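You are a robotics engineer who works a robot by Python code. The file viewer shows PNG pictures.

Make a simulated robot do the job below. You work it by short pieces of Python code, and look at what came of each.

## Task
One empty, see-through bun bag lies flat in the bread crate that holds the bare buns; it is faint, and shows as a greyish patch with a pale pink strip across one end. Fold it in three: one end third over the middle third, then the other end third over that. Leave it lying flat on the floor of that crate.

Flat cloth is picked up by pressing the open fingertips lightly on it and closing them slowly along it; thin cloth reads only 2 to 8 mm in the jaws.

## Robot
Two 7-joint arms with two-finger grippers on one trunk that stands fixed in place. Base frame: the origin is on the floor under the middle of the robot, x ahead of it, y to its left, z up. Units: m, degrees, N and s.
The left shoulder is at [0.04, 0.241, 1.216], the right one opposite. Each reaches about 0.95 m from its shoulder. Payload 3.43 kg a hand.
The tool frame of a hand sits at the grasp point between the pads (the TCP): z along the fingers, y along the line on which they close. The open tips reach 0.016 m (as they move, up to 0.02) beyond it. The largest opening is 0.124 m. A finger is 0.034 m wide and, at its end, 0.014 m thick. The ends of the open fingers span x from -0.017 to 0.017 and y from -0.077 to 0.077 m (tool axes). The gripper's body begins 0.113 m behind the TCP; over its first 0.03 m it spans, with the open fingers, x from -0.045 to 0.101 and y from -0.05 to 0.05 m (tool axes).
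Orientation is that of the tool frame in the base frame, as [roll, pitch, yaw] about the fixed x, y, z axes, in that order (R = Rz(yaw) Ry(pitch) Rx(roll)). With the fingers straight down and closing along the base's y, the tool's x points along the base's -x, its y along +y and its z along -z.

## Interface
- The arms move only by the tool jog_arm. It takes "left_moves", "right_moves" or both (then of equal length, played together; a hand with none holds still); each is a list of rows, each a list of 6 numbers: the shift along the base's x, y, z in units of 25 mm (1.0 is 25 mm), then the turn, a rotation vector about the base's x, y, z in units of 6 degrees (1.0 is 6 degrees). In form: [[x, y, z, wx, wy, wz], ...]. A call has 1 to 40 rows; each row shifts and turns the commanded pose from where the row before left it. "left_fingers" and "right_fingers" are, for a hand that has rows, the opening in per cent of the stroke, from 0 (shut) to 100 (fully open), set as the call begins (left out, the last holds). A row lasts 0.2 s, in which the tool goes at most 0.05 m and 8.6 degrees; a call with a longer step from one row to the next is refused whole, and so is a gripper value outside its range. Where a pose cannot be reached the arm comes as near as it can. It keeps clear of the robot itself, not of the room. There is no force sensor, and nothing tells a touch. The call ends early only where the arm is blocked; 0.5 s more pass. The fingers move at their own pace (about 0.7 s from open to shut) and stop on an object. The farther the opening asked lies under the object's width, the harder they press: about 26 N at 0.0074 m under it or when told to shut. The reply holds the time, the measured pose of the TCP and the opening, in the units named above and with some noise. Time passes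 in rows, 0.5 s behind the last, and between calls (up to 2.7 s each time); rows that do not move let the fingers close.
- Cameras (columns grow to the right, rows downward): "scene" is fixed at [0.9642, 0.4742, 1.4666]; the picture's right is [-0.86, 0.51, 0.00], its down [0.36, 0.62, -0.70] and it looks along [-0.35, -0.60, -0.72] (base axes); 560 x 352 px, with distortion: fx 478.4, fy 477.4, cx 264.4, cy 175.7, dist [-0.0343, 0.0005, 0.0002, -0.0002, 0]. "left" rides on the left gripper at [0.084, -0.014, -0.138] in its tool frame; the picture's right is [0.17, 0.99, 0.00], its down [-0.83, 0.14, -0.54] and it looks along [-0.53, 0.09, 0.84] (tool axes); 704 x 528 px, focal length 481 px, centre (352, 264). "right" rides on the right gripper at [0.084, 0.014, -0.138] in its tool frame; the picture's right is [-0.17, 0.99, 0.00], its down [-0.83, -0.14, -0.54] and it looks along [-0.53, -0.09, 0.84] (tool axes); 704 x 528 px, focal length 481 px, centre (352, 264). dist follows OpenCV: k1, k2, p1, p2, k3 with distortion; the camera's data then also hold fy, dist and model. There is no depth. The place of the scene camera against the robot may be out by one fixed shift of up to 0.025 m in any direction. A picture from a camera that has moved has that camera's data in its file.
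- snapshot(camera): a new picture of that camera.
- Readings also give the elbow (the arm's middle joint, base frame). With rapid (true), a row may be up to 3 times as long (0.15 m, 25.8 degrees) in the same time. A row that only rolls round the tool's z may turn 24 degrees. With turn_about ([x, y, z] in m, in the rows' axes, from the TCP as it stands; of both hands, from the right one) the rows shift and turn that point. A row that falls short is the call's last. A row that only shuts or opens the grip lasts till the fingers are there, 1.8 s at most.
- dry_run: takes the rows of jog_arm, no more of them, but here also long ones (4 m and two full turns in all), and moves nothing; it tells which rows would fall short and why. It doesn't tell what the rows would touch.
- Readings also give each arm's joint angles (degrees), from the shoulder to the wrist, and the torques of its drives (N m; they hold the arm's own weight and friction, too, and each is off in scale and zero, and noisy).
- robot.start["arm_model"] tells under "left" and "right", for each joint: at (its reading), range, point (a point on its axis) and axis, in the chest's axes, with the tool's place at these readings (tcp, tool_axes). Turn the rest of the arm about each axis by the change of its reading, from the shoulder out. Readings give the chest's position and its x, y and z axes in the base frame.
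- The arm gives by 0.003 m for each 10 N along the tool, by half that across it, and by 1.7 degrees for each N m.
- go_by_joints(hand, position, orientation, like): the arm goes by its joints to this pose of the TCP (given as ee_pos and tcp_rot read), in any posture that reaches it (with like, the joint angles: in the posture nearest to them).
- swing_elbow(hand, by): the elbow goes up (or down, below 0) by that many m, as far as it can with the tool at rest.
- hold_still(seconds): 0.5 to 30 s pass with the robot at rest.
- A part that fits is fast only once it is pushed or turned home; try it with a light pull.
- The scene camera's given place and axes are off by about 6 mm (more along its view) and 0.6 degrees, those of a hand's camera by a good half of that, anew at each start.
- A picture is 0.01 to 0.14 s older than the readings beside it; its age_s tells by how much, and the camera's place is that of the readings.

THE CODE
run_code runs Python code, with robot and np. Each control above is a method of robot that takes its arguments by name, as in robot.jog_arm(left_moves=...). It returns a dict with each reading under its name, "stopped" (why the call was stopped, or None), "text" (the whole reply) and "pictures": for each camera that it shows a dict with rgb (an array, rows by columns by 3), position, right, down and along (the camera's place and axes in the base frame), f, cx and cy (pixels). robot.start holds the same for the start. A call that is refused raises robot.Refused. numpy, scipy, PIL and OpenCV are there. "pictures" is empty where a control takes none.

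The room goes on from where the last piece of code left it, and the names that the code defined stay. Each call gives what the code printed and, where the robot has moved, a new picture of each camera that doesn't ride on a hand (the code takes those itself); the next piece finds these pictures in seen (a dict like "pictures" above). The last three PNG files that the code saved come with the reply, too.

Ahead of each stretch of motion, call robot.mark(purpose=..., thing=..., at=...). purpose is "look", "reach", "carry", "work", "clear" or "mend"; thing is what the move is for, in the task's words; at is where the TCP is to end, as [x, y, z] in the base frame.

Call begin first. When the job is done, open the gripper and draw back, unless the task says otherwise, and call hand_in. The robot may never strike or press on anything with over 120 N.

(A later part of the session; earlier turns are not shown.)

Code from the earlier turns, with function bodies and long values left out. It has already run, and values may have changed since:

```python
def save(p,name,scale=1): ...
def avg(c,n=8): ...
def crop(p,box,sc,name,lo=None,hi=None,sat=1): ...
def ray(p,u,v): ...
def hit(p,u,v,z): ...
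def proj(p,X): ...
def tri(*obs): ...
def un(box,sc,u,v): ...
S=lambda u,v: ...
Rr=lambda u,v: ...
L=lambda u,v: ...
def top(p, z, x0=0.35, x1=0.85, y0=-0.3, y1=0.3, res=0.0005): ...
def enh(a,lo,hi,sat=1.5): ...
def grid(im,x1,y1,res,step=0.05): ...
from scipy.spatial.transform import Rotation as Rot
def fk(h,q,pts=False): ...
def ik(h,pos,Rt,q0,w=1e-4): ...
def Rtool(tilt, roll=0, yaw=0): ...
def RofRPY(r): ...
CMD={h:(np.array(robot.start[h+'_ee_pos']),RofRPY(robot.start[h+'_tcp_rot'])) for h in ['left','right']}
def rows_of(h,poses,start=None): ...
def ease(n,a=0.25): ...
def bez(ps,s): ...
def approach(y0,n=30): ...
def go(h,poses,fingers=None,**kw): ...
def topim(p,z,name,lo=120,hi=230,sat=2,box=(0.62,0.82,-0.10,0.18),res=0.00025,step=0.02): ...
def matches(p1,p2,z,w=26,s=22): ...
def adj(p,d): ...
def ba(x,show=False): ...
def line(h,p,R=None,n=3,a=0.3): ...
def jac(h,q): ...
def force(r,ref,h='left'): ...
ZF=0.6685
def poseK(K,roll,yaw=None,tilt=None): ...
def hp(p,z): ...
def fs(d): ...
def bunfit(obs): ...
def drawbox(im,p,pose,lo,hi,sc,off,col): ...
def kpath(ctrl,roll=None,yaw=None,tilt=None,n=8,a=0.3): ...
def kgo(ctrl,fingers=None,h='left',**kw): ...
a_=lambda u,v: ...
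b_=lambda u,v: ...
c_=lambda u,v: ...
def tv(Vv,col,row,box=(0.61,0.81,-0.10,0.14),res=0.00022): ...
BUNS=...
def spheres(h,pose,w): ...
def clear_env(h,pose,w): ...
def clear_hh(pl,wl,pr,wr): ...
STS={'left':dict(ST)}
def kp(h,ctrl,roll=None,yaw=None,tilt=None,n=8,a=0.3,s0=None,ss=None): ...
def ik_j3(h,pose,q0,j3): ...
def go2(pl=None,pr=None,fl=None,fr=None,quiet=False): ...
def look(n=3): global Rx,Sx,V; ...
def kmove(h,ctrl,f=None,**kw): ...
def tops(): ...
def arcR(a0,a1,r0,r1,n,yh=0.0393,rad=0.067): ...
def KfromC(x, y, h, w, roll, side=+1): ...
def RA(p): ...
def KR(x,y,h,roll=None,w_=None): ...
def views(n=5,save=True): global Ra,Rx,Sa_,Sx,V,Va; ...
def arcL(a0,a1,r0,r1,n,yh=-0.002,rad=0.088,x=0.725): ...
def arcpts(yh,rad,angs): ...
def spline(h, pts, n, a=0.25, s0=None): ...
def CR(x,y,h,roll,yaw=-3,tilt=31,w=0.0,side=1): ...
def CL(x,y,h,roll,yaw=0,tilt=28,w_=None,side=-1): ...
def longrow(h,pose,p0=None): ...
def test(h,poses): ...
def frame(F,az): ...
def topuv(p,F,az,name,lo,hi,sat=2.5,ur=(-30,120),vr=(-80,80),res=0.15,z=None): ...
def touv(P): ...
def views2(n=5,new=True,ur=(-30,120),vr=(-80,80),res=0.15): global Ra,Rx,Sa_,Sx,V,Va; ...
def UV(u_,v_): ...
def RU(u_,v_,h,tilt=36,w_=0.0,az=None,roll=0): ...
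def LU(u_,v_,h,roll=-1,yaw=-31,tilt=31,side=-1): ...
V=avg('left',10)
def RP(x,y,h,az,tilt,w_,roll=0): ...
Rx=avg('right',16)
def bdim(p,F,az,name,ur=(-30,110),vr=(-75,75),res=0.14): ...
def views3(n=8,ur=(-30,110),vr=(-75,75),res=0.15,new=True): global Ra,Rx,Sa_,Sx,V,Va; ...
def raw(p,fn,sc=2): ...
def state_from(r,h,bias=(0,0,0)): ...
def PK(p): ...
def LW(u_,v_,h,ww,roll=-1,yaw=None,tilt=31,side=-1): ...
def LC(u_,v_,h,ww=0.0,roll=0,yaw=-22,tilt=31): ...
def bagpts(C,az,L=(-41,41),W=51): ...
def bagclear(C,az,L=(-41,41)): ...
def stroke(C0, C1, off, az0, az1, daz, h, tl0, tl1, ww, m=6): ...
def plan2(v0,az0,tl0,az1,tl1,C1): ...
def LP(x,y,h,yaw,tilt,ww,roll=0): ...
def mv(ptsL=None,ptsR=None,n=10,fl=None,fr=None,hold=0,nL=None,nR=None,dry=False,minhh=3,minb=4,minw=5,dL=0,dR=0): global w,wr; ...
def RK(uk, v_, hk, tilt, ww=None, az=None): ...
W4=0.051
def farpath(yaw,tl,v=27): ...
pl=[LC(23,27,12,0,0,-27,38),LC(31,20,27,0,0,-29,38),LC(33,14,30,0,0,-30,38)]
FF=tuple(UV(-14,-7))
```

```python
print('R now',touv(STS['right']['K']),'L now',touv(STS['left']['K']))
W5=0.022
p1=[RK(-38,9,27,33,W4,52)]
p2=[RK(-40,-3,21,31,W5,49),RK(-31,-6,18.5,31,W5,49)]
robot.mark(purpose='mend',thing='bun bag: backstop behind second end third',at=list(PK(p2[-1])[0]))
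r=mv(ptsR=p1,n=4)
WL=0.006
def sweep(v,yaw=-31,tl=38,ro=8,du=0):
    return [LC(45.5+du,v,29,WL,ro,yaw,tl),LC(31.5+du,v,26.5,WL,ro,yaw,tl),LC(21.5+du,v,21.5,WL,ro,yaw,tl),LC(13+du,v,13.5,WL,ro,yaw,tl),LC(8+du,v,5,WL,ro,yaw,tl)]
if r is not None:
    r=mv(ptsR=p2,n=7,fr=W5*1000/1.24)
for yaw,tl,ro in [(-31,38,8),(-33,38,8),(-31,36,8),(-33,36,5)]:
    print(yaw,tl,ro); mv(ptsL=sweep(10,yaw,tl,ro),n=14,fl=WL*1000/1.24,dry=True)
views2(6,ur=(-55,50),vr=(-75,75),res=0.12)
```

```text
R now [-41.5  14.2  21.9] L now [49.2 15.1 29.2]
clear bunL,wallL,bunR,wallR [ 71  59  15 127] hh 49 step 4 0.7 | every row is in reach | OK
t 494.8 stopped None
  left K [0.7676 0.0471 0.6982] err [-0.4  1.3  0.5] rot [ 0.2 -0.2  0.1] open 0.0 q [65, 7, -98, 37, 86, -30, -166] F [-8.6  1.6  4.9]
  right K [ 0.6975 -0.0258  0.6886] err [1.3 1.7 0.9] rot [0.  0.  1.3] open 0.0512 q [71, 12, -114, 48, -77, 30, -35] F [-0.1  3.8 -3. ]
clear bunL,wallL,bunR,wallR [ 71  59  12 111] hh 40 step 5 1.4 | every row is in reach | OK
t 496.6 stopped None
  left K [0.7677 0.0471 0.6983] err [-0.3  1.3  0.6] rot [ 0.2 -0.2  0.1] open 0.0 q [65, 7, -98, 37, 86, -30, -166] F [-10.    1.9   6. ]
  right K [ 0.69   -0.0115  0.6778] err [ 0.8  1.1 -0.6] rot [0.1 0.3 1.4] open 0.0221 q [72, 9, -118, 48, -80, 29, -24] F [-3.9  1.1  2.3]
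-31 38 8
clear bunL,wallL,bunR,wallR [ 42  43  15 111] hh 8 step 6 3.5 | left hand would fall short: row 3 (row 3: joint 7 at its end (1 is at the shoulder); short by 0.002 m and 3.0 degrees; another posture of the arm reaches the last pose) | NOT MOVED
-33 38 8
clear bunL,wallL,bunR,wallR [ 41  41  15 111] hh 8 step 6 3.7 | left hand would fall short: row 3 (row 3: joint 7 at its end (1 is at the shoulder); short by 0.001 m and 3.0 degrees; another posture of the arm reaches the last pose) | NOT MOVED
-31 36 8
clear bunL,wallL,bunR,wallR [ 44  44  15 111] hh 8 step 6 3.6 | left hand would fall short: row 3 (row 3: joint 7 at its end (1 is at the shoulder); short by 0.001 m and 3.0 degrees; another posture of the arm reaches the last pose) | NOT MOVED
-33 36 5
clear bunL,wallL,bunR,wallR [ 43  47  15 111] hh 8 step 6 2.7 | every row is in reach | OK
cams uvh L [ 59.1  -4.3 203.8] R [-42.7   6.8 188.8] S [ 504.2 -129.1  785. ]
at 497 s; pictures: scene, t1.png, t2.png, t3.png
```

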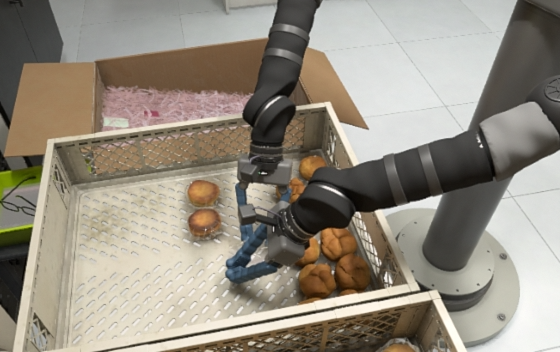

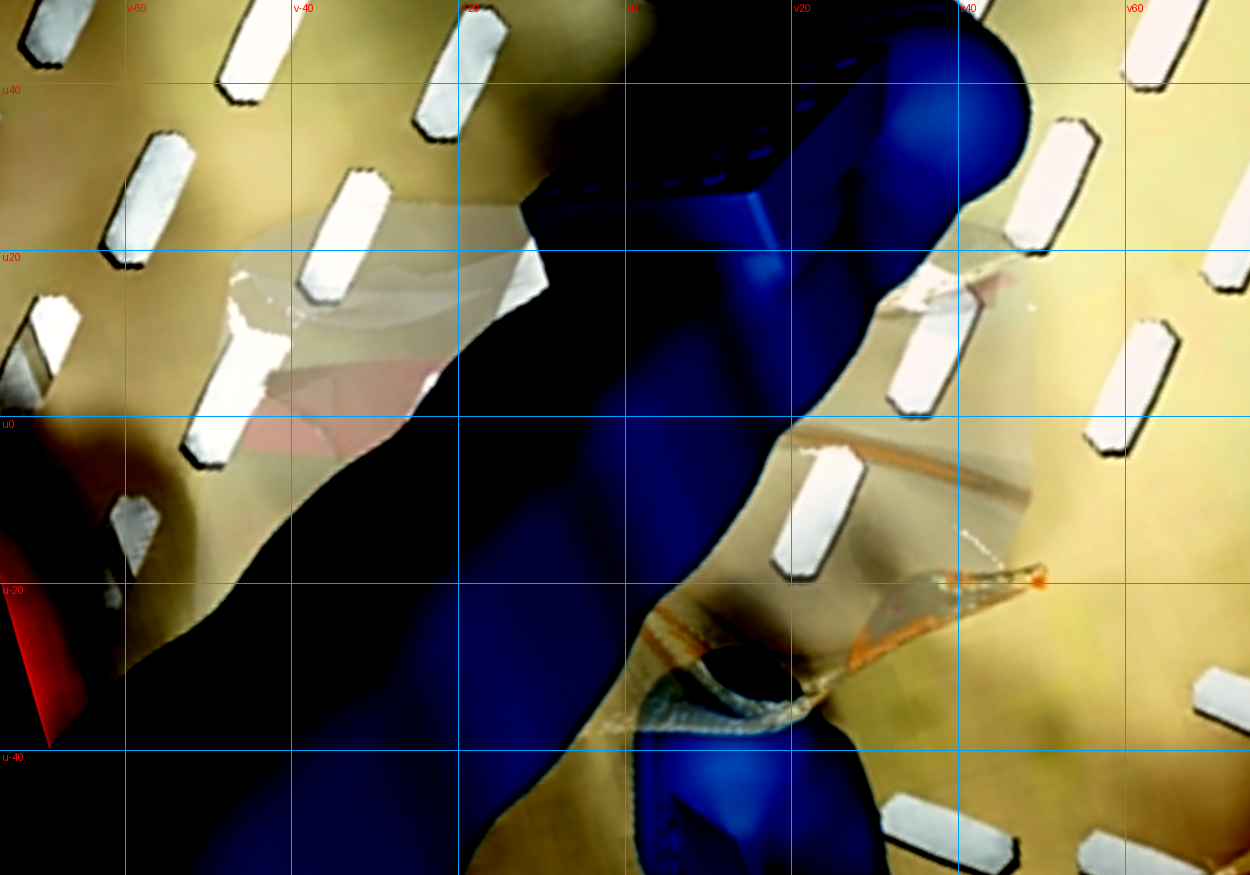

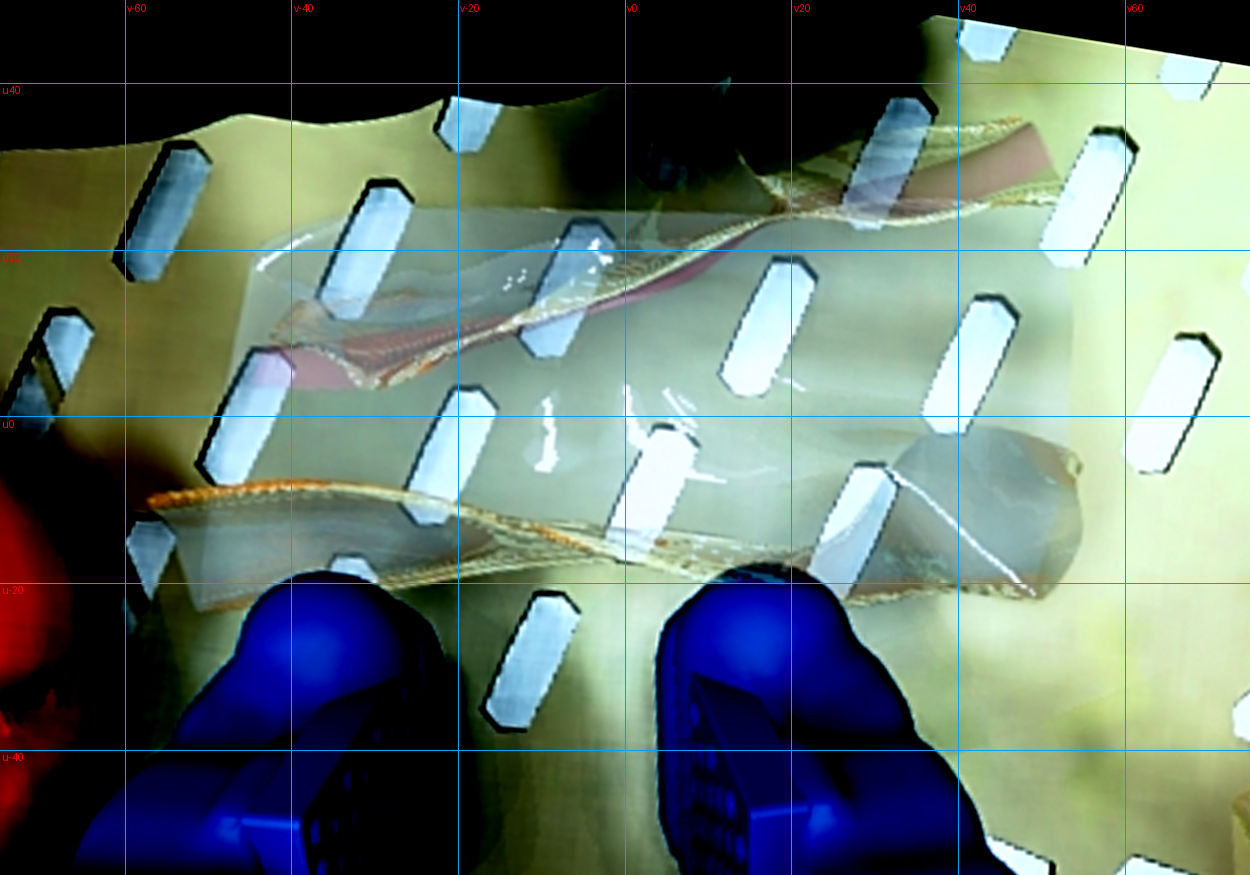

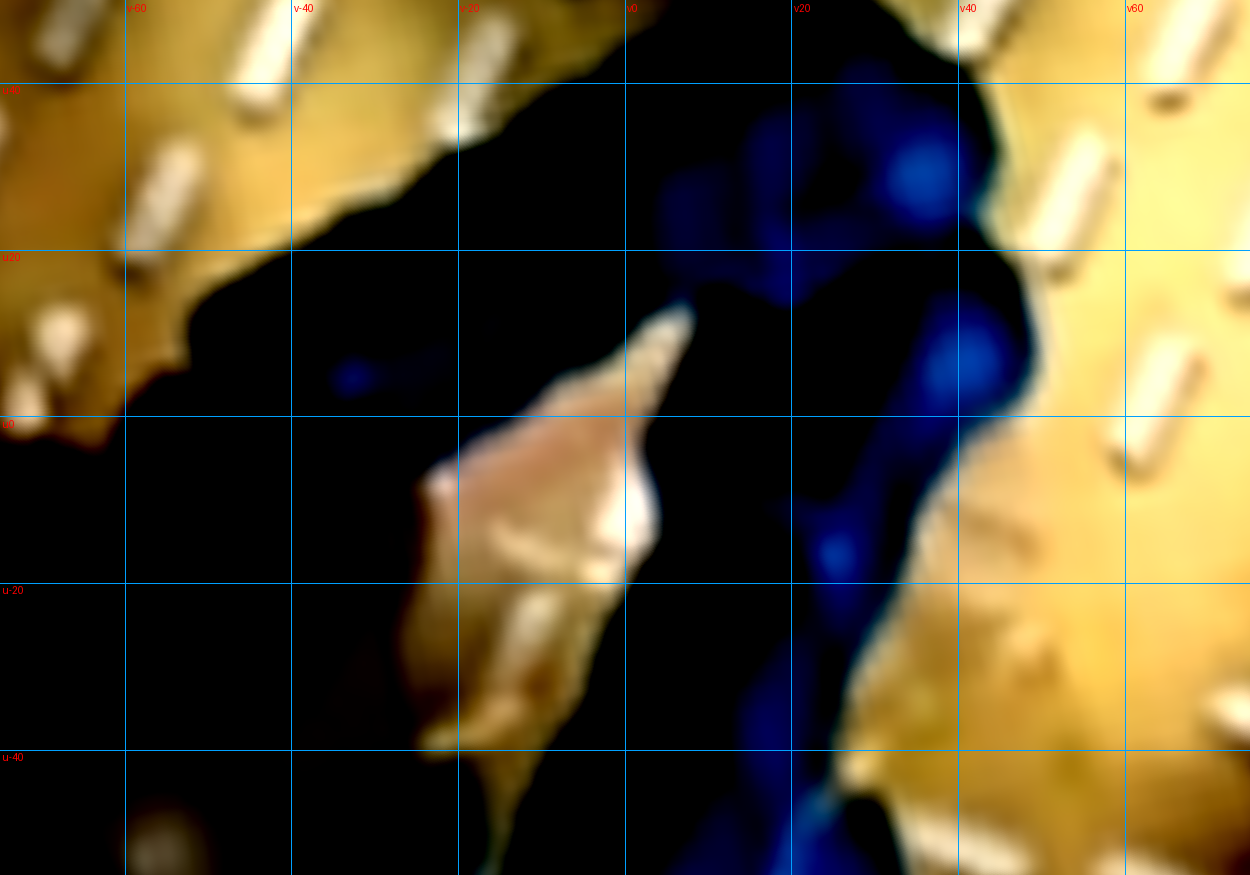

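```python
S=sweep(11,-33,36,5)
robot.mark(purpose='mend',thing='bun bag: sweep first end third down',at=list(PK(S[-1])[0]))
r=mv(ptsL=S[:3],n=9,fl=WL*1000/1.24)
views2(6,ur=(-55,50),vr=(-75,75),res=0.12)
```

```text
clear bunL,wallL,bunR,wallR [ 57  47  15 111] hh 22 step 6 3.2 | every row is in reach | OK
t 498.8 stopped None
  left K [0.7502 0.0281 0.6906] err [2.8 0.2 1.1] rot [ 2. -3.  2.] open 0.0058 q [64, 8, -98, 40, 86, -30, -164] F [-9.1  2.7  6.2]
  right K [ 0.69   -0.0114  0.6774] err [ 0.8  1.2 -1. ] rot [0.1 0.1 1.3] open 0.0221 q [72, 9, -118, 48, -80, 29, -24] F [-2.3  2.3 -0.4]
cams uvh L [ 40.9  -3.8 198.2] R [-42.8   6.6 188.4] S [ 504.2 -129.1  785. ]
at 499 s; pictures: scene, t1.png, t2.png, t3.png
```

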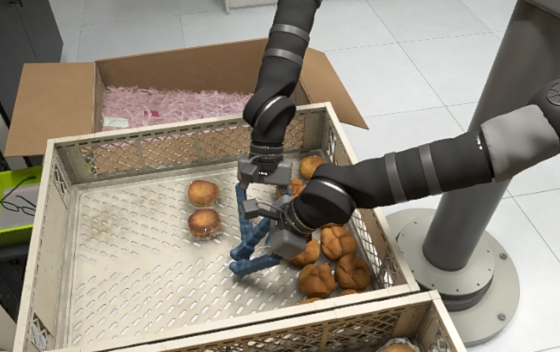

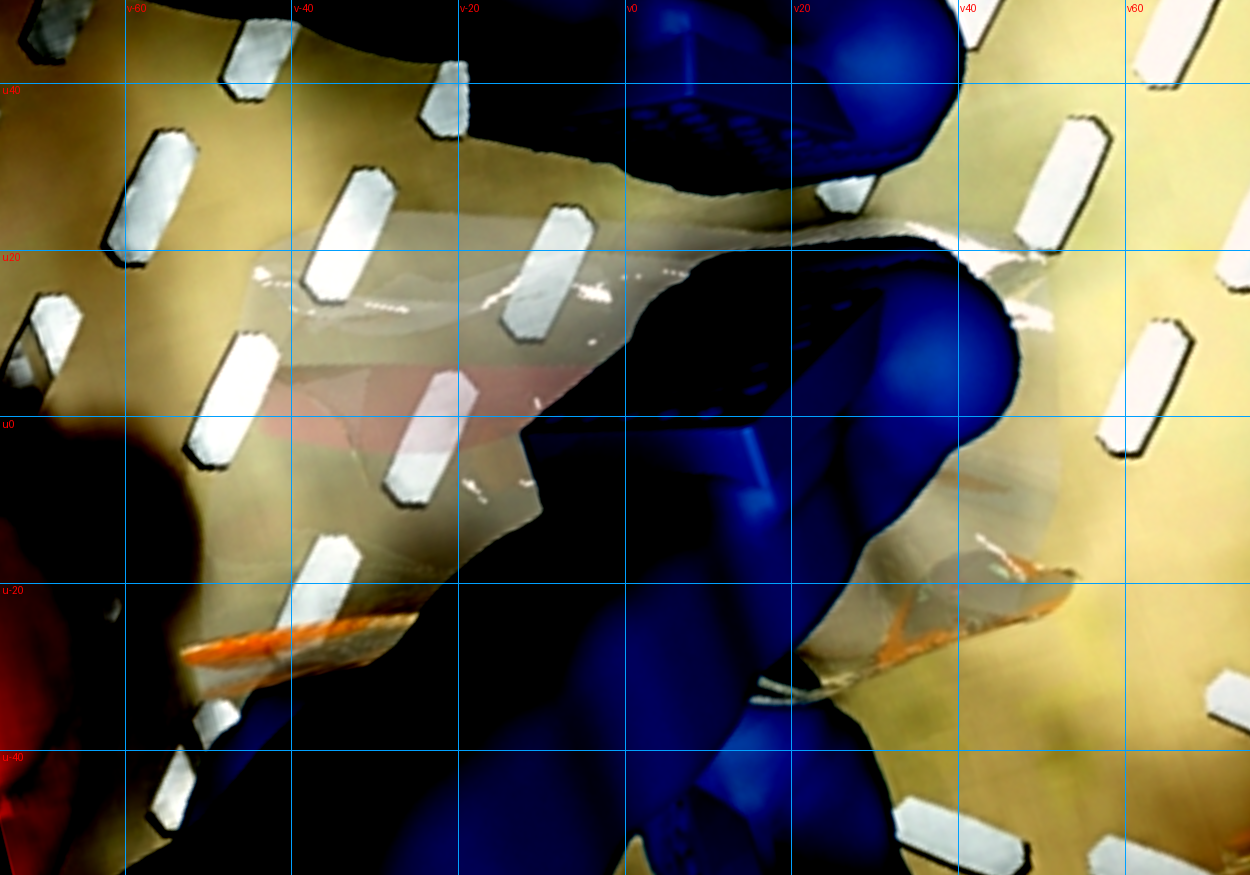

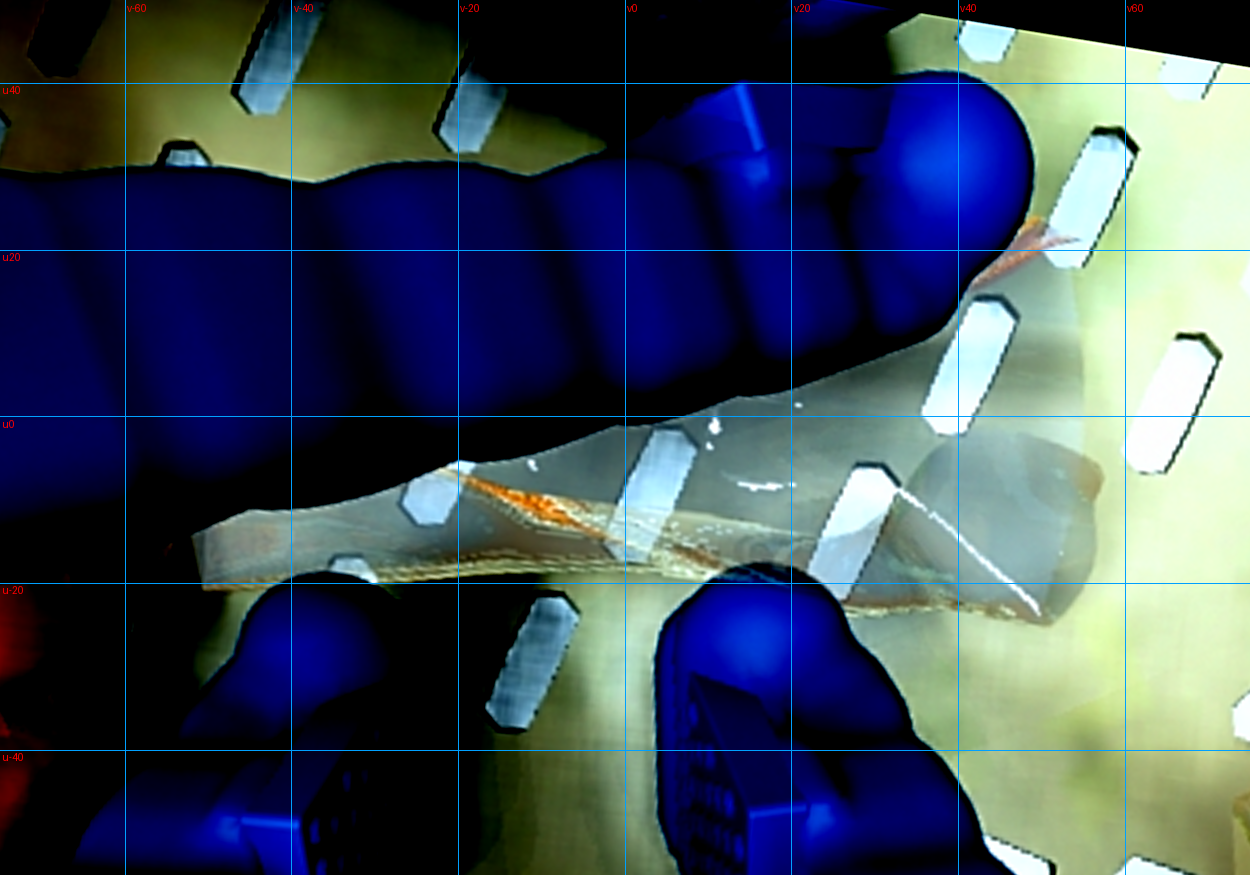

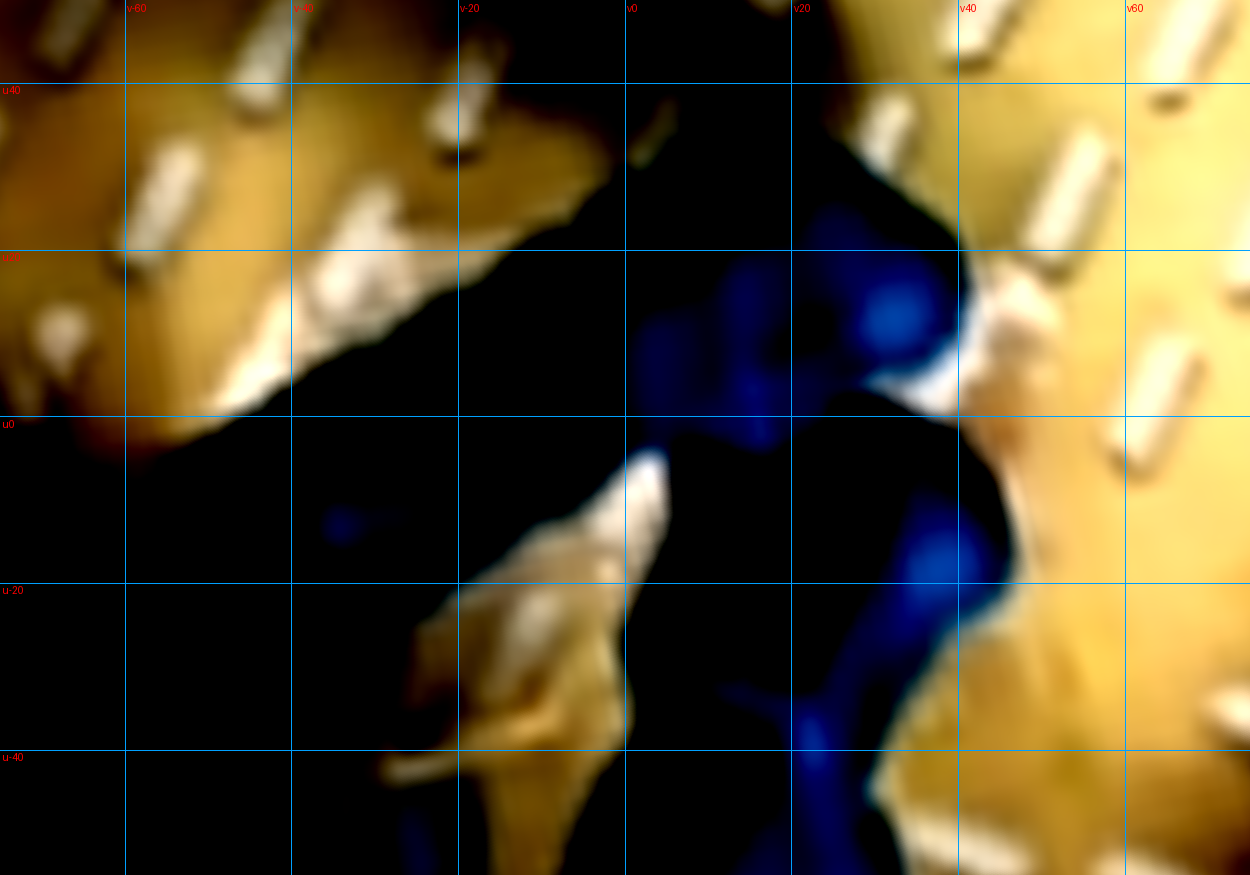

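```python
s=robot.snapshot(camera='left')
print(s['text'][:900])
print(np.degrees(Rot.from_matrix(CMD['left'][1]).as_euler('xyz')),CMD['left'][0])
print(robot.dry_run(left_moves=[[0,0,0,0,0,0]]*2)['text'])
sc=robot.snapshot(camera='scene')['pictures']['scene']; crop(sc,(190,120,370,300),6,'a.png')
raw(V,'b.png',2)
```

```text
taken
[173.82790914 -35.84175215 -29.37673398] [0.74867217 0.02771774 0.70434081]
every row is in reach
at 499 s; pictures: scene, a.png, b.png
```

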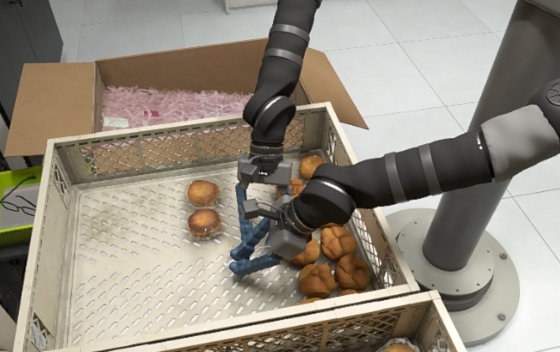

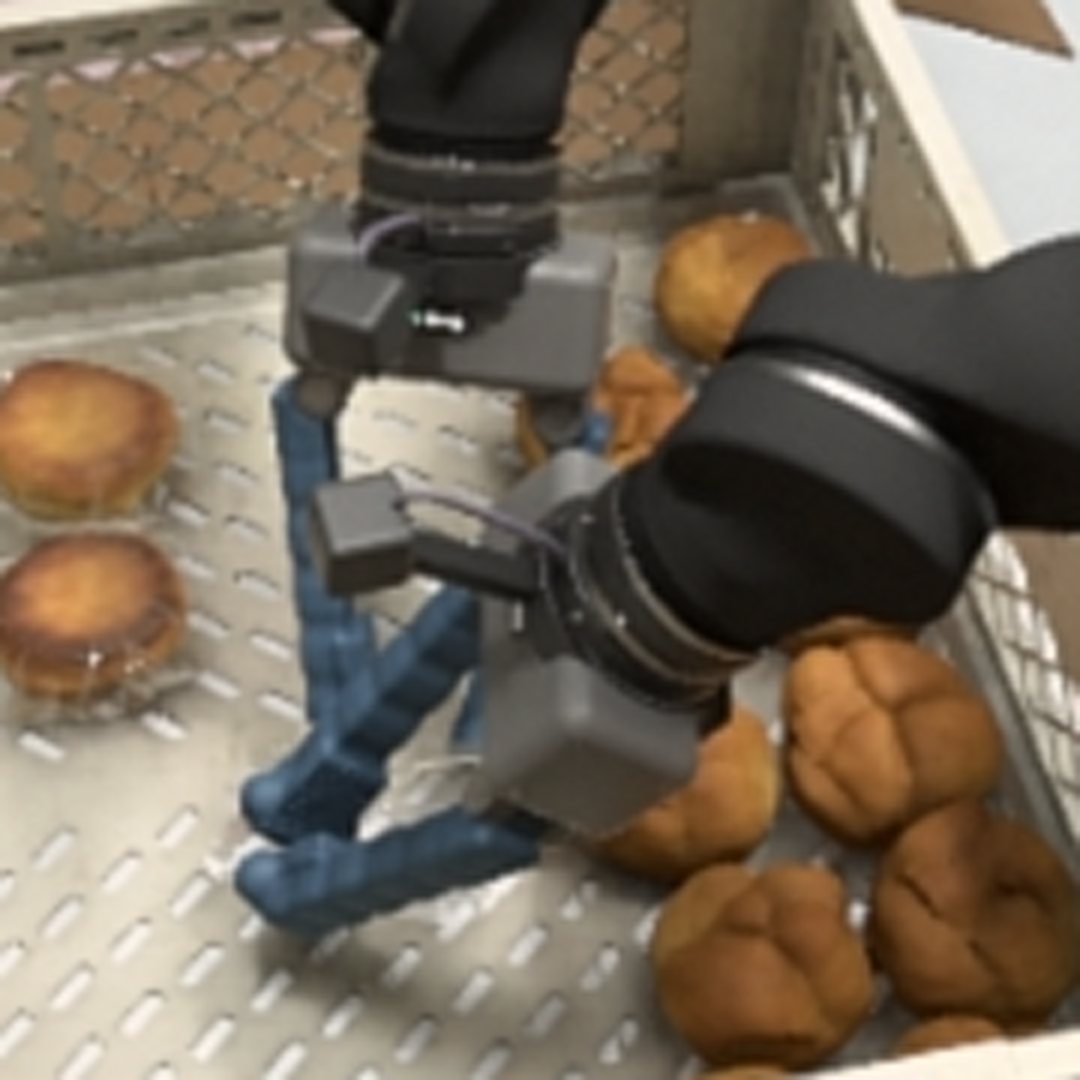

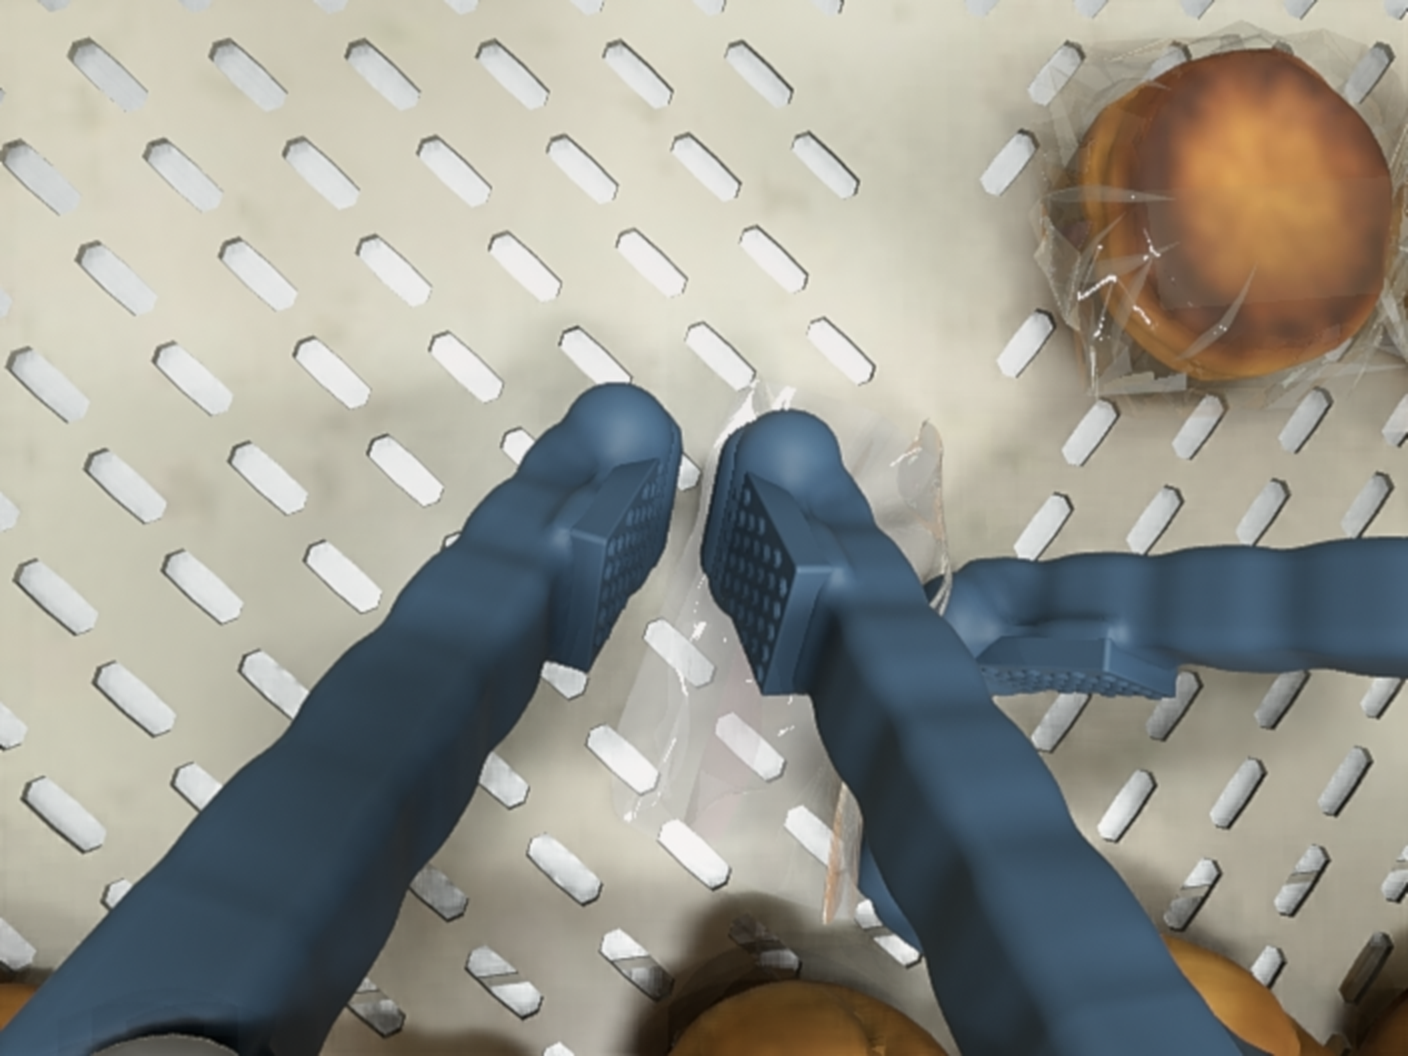

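```python
state_from(r,'left',bias=(0.0002,0.0008,0.0007))
print(touv(STS['left']['K']))
pl=[LC(15,11,13.5,WL,3,-32,37),LC(10,11,4.2,WL,4,-32,37)]
robot.mark(purpose='mend',thing='bun bag: press first end third flat',at=list(PK(pl[-1])[0]))
r=mv(ptsL=pl,n=7,hold=1)
views2(6,ur=(-55,50),vr=(-75,75),res=0.12)
```

```text
left {'K': array([0.75001186, 0.02734861, 0.68989193]), 'roll': np.float64(1.745200386593542), 'yaw': np.float64(-31.039678076007405), 'tilt': np.float64(37.52041419666131)}
[23.6 13.7 21.4]
clear bunL,wallL,bunR,wallR [ 42  51  15 111] hh 8 step 4 0.6 | every row is in reach | OK
t 500.5 stopped None
  left K [0.7386 0.0203 0.6743] err [-0.4  1.4  2. ] rot [0.2 0.2 0.2] open 0.0058 q [62, 6, -95, 37, 90, -30, -171] F [-7.8  2.2  8.5]
  right K [ 0.6899 -0.0114  0.6776] err [ 0.7  1.2 -0.8] rot [0.1 0.1 1.3] open 0.0221 q [72, 9, -118, 48, -80, 29, -24] F [-2.6  2.5 -0.2]
cams uvh L [ 33.5  -5.8 180. ] R [-42.9   6.6 188.6] S [ 504.2 -129.1  785. ]
at 501 s; pictures: scene, t1.png, t2.png, t3.png
```

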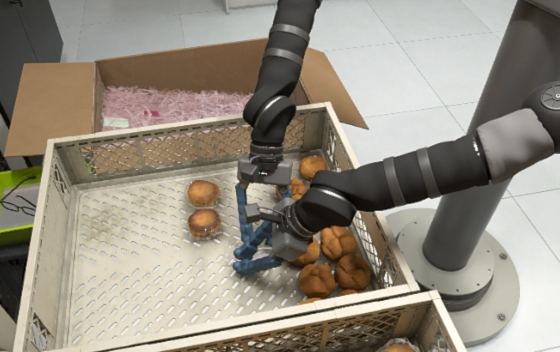

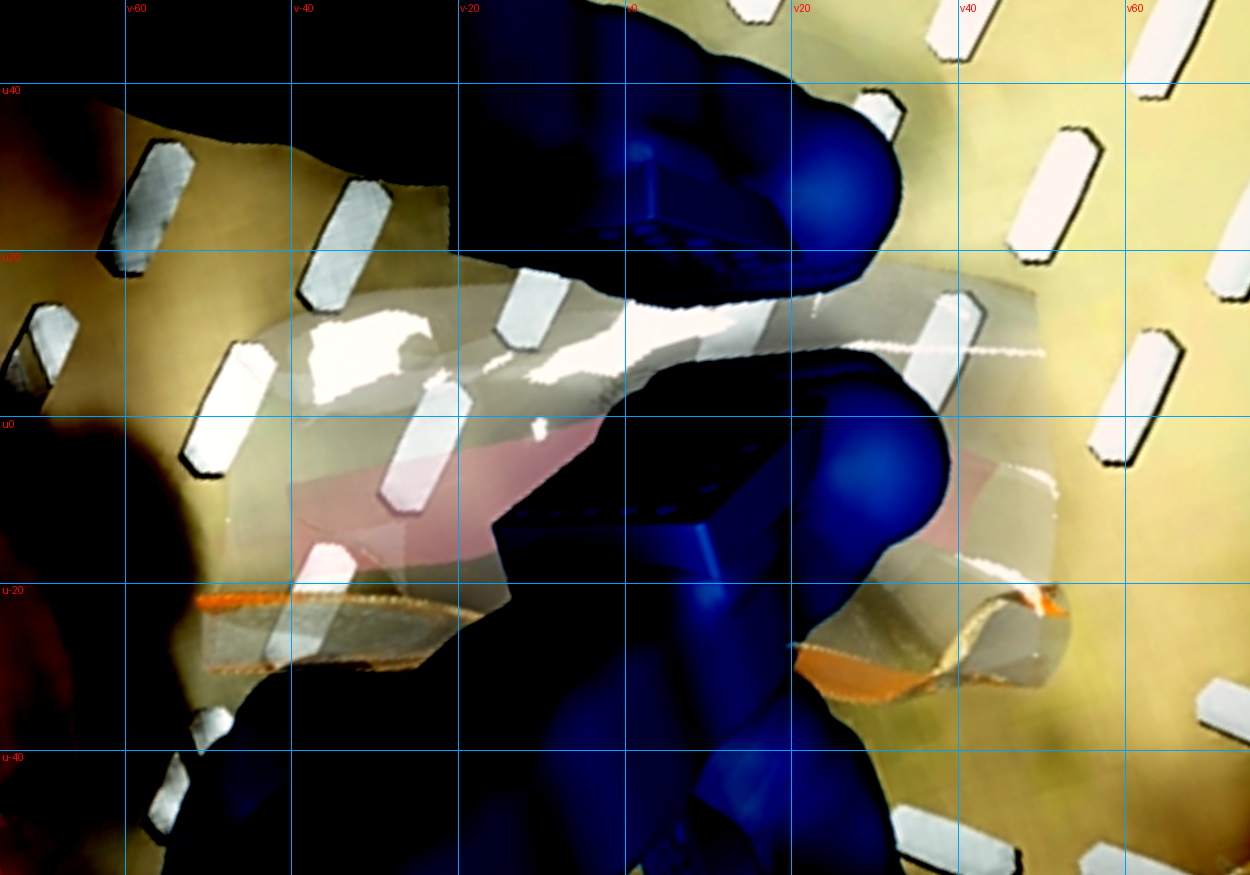

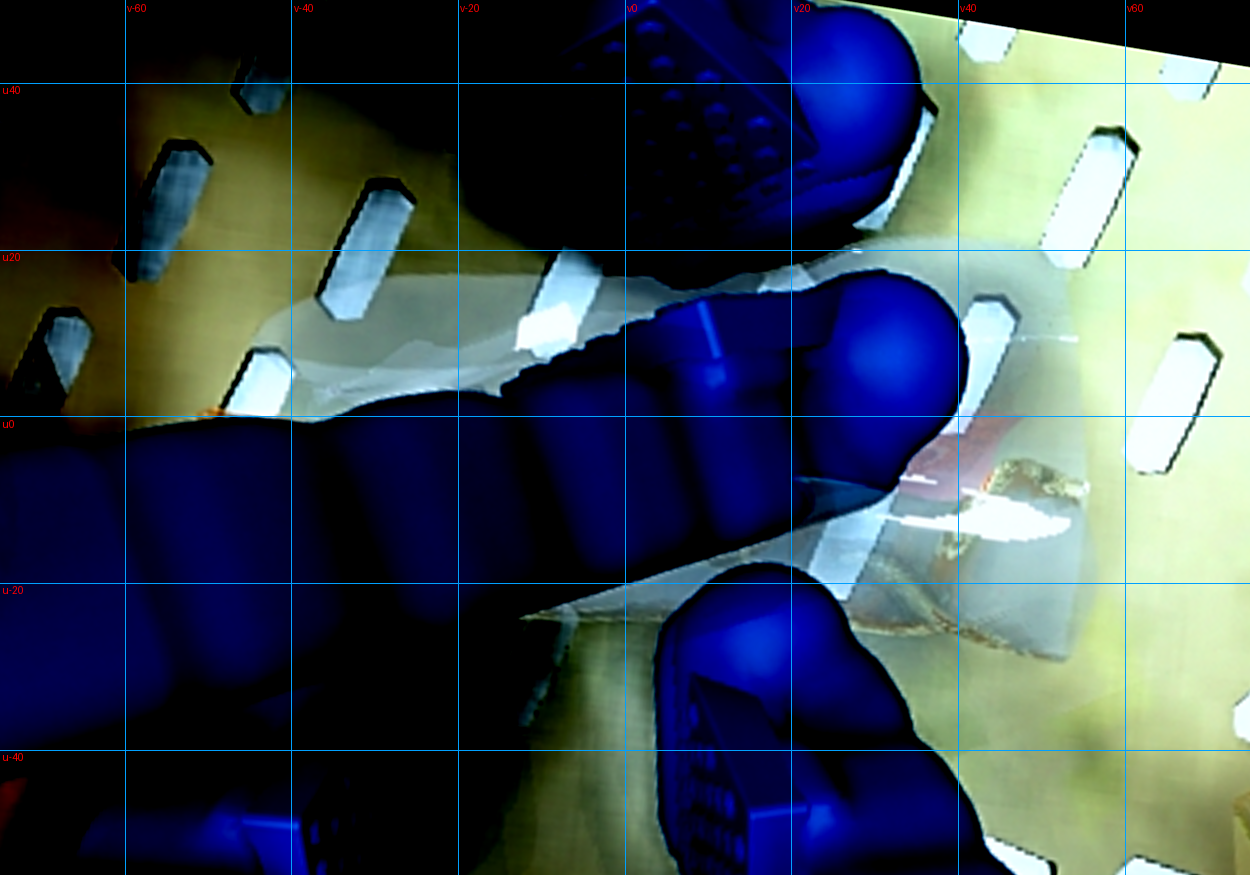

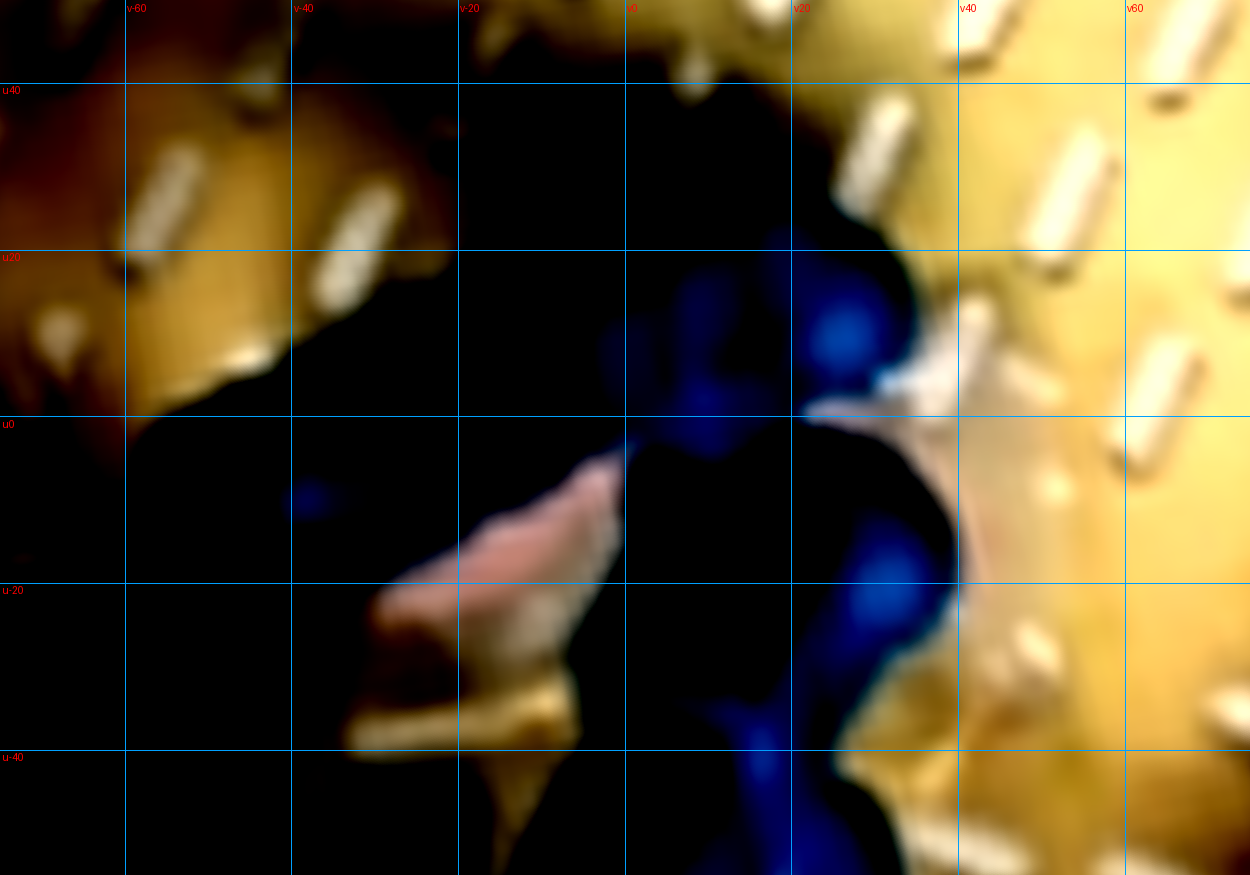

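```python
views2(new=False,ur=(-40,25),vr=(5,65),res=0.055)
```

```text
cams uvh L [ 33.5  -5.8 180. ] R [-42.9   6.6 188.6] S [ 504.2 -129.1  785. ]
at 501 s; pictures: t1.png, t2.png, t3.png
```

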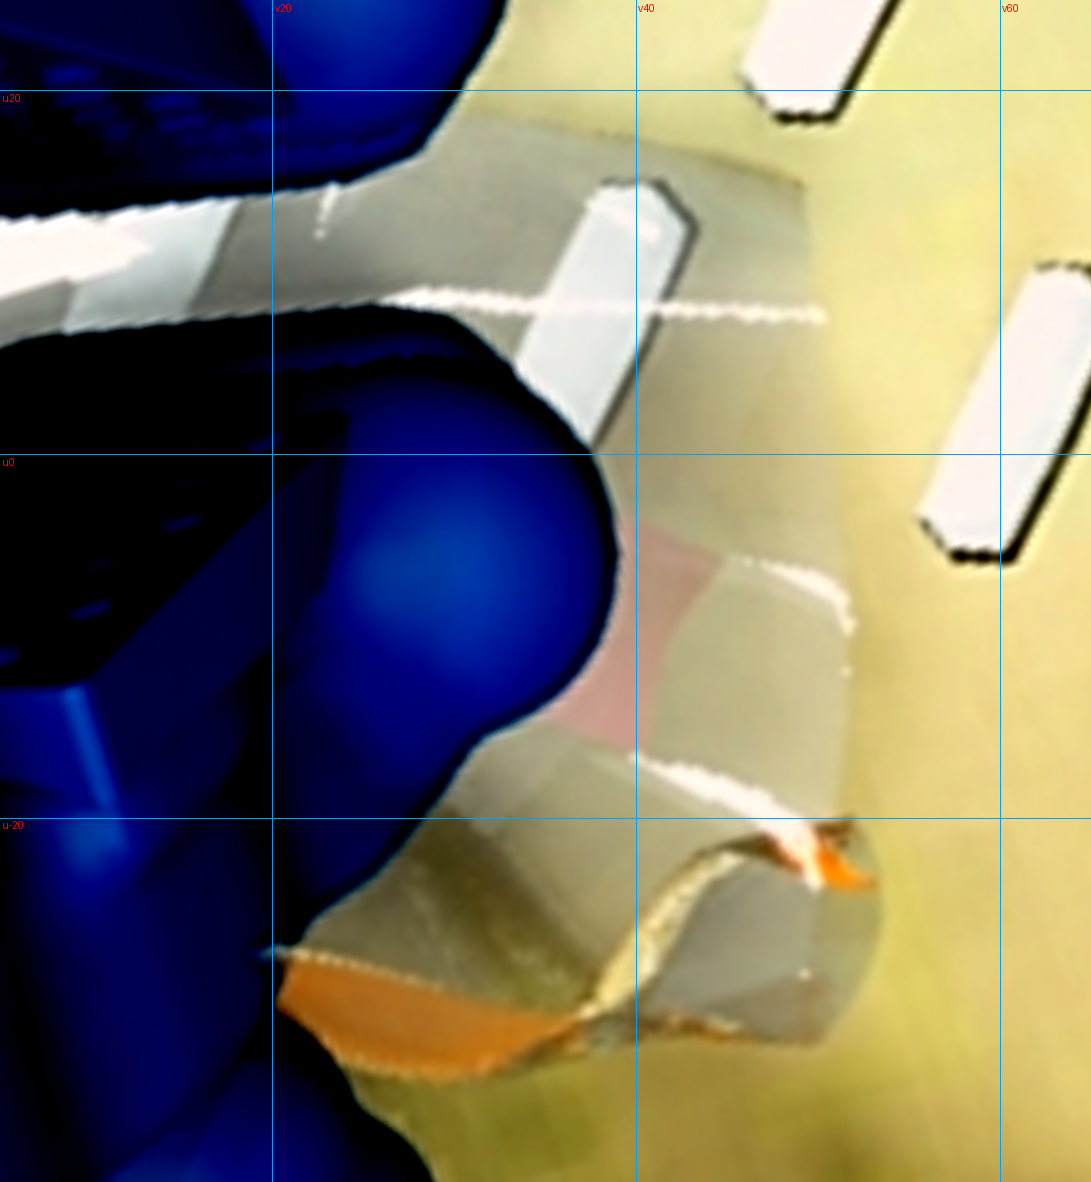

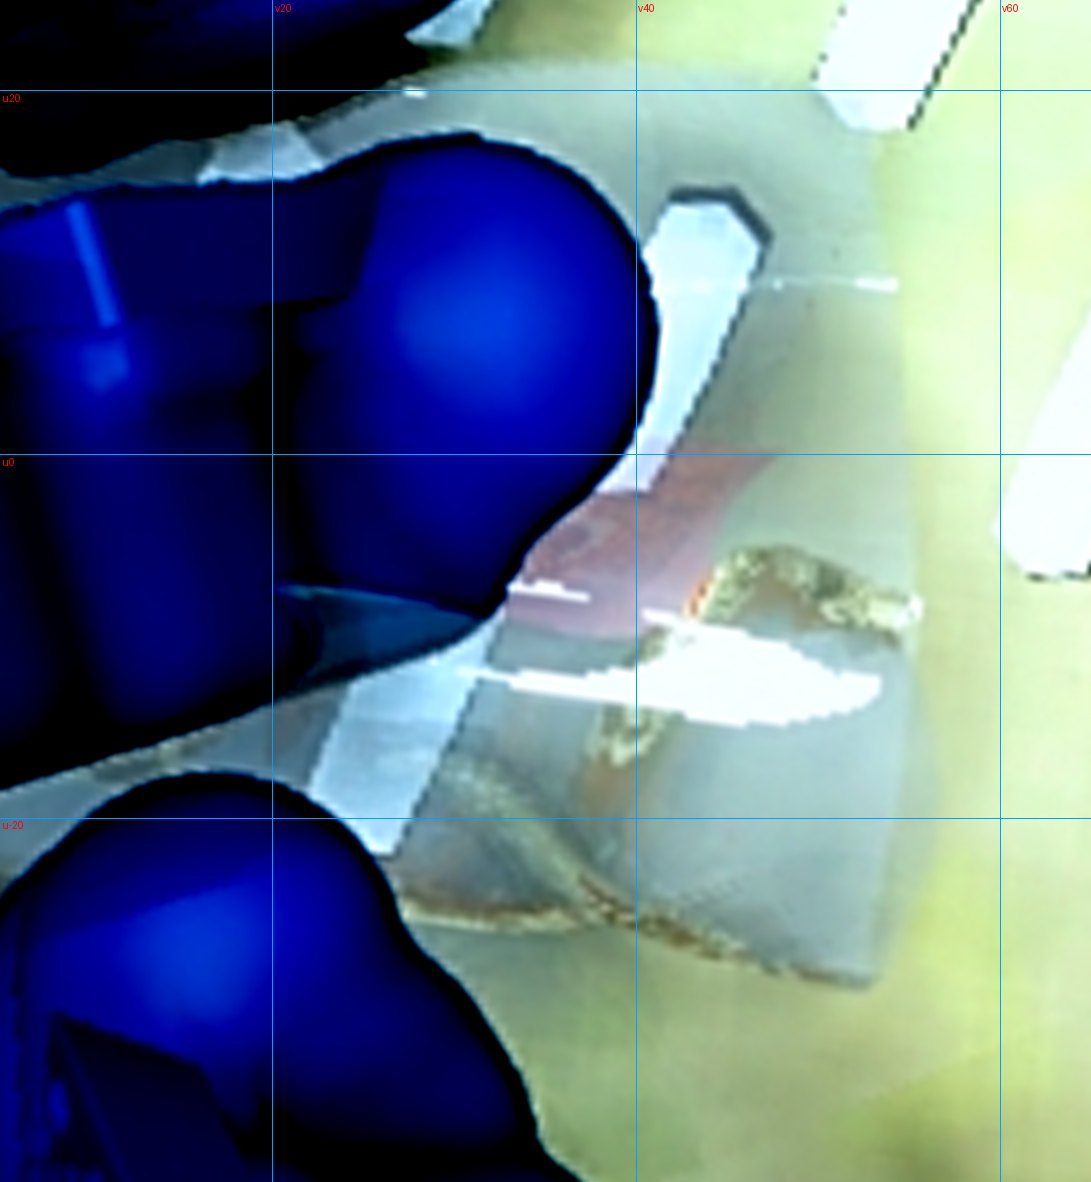

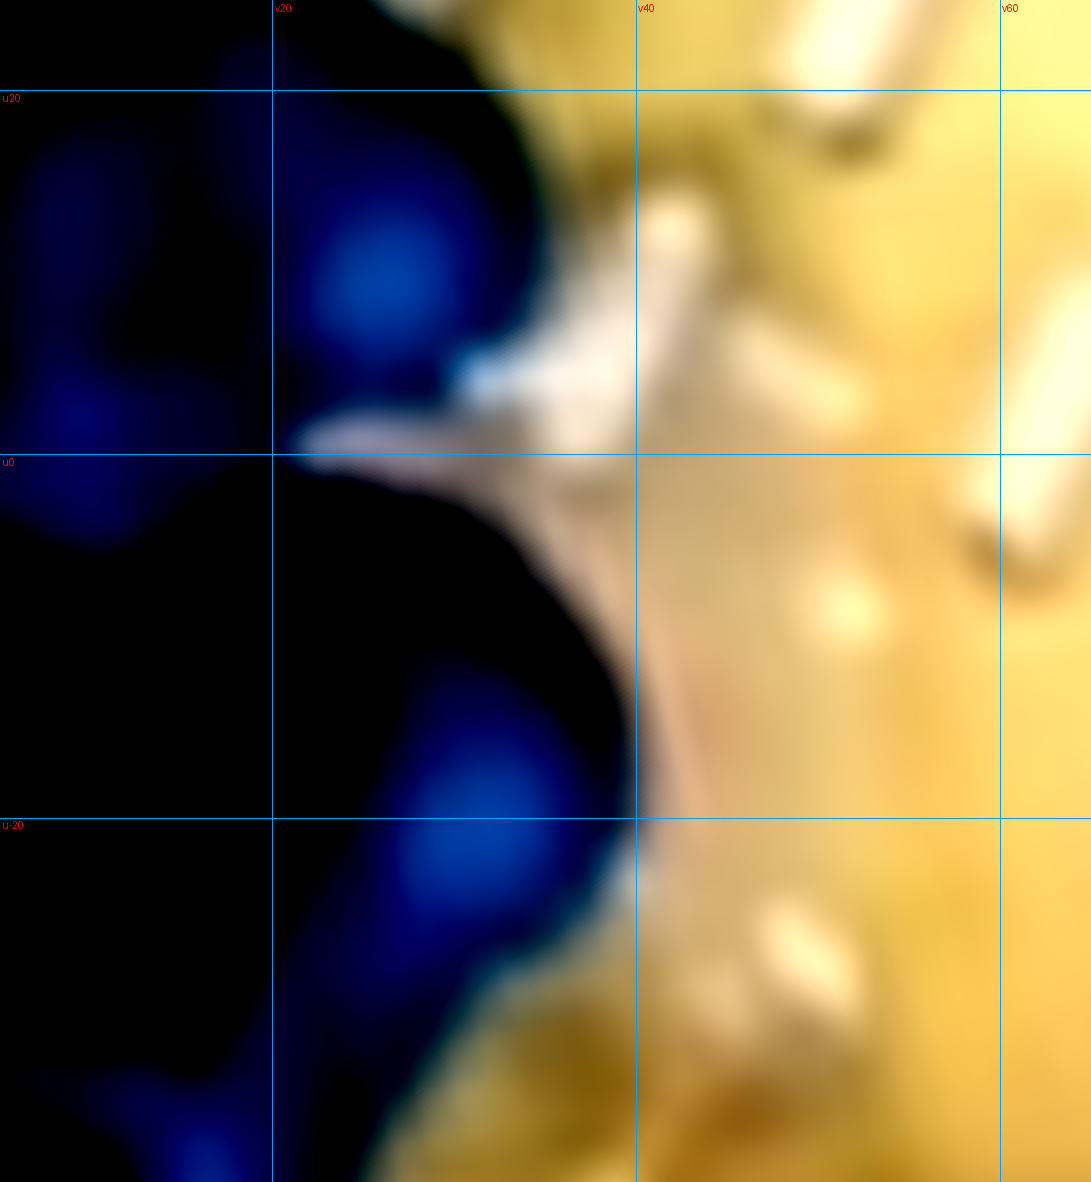

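```python
pl=[LC(11,11,11,WL,3,-32,37),LC(25,8,17,WL,0,-30,36),LC(38,5,17,WL,-2.5,-29,35)]
pr=[RK(-36,-5,20,32,W5,49),RK(-34,1,25,33,W5,49)]
robot.mark(purpose='reach',thing='bun bag: hold first end third',at=list(PK(pl[-1])[0]))
r=mv(ptsL=pl,ptsR=pr,n=8,nR=6,hold=1)
views2(6,ur=(-55,50),vr=(-75,75),res=0.12)
```

```text
clear bunL,wallL,bunR,wallR [ 44  52  13 109] hh 10 step 6 1.6 | every row is in reach | OK
t 502.9 stopped None
  left K [0.7518 0.0452 0.6865] err [-1.   1.4  1.3] rot [-0.1  0.4 -0.2] open 0.0058 q [65, 7, -100, 39, 80, -34, -156] F [-9.7  2.2  7.4]
  right K [ 0.6931 -0.0199  0.6841] err [ 0.5 -0.7 -0.3] rot [0.  0.5 1.3] open 0.0221 q [72, 11, -117, 50, -79, 28, -25] F [-1.9  2.5 -0.9]
cams uvh L [ 43.7  -3.5 194.7] R [-50.3  15.6 193.7] S [ 504.2 -129.1  785. ]
at 503 s; pictures: scene, t1.png, t2.png, t3.png
```

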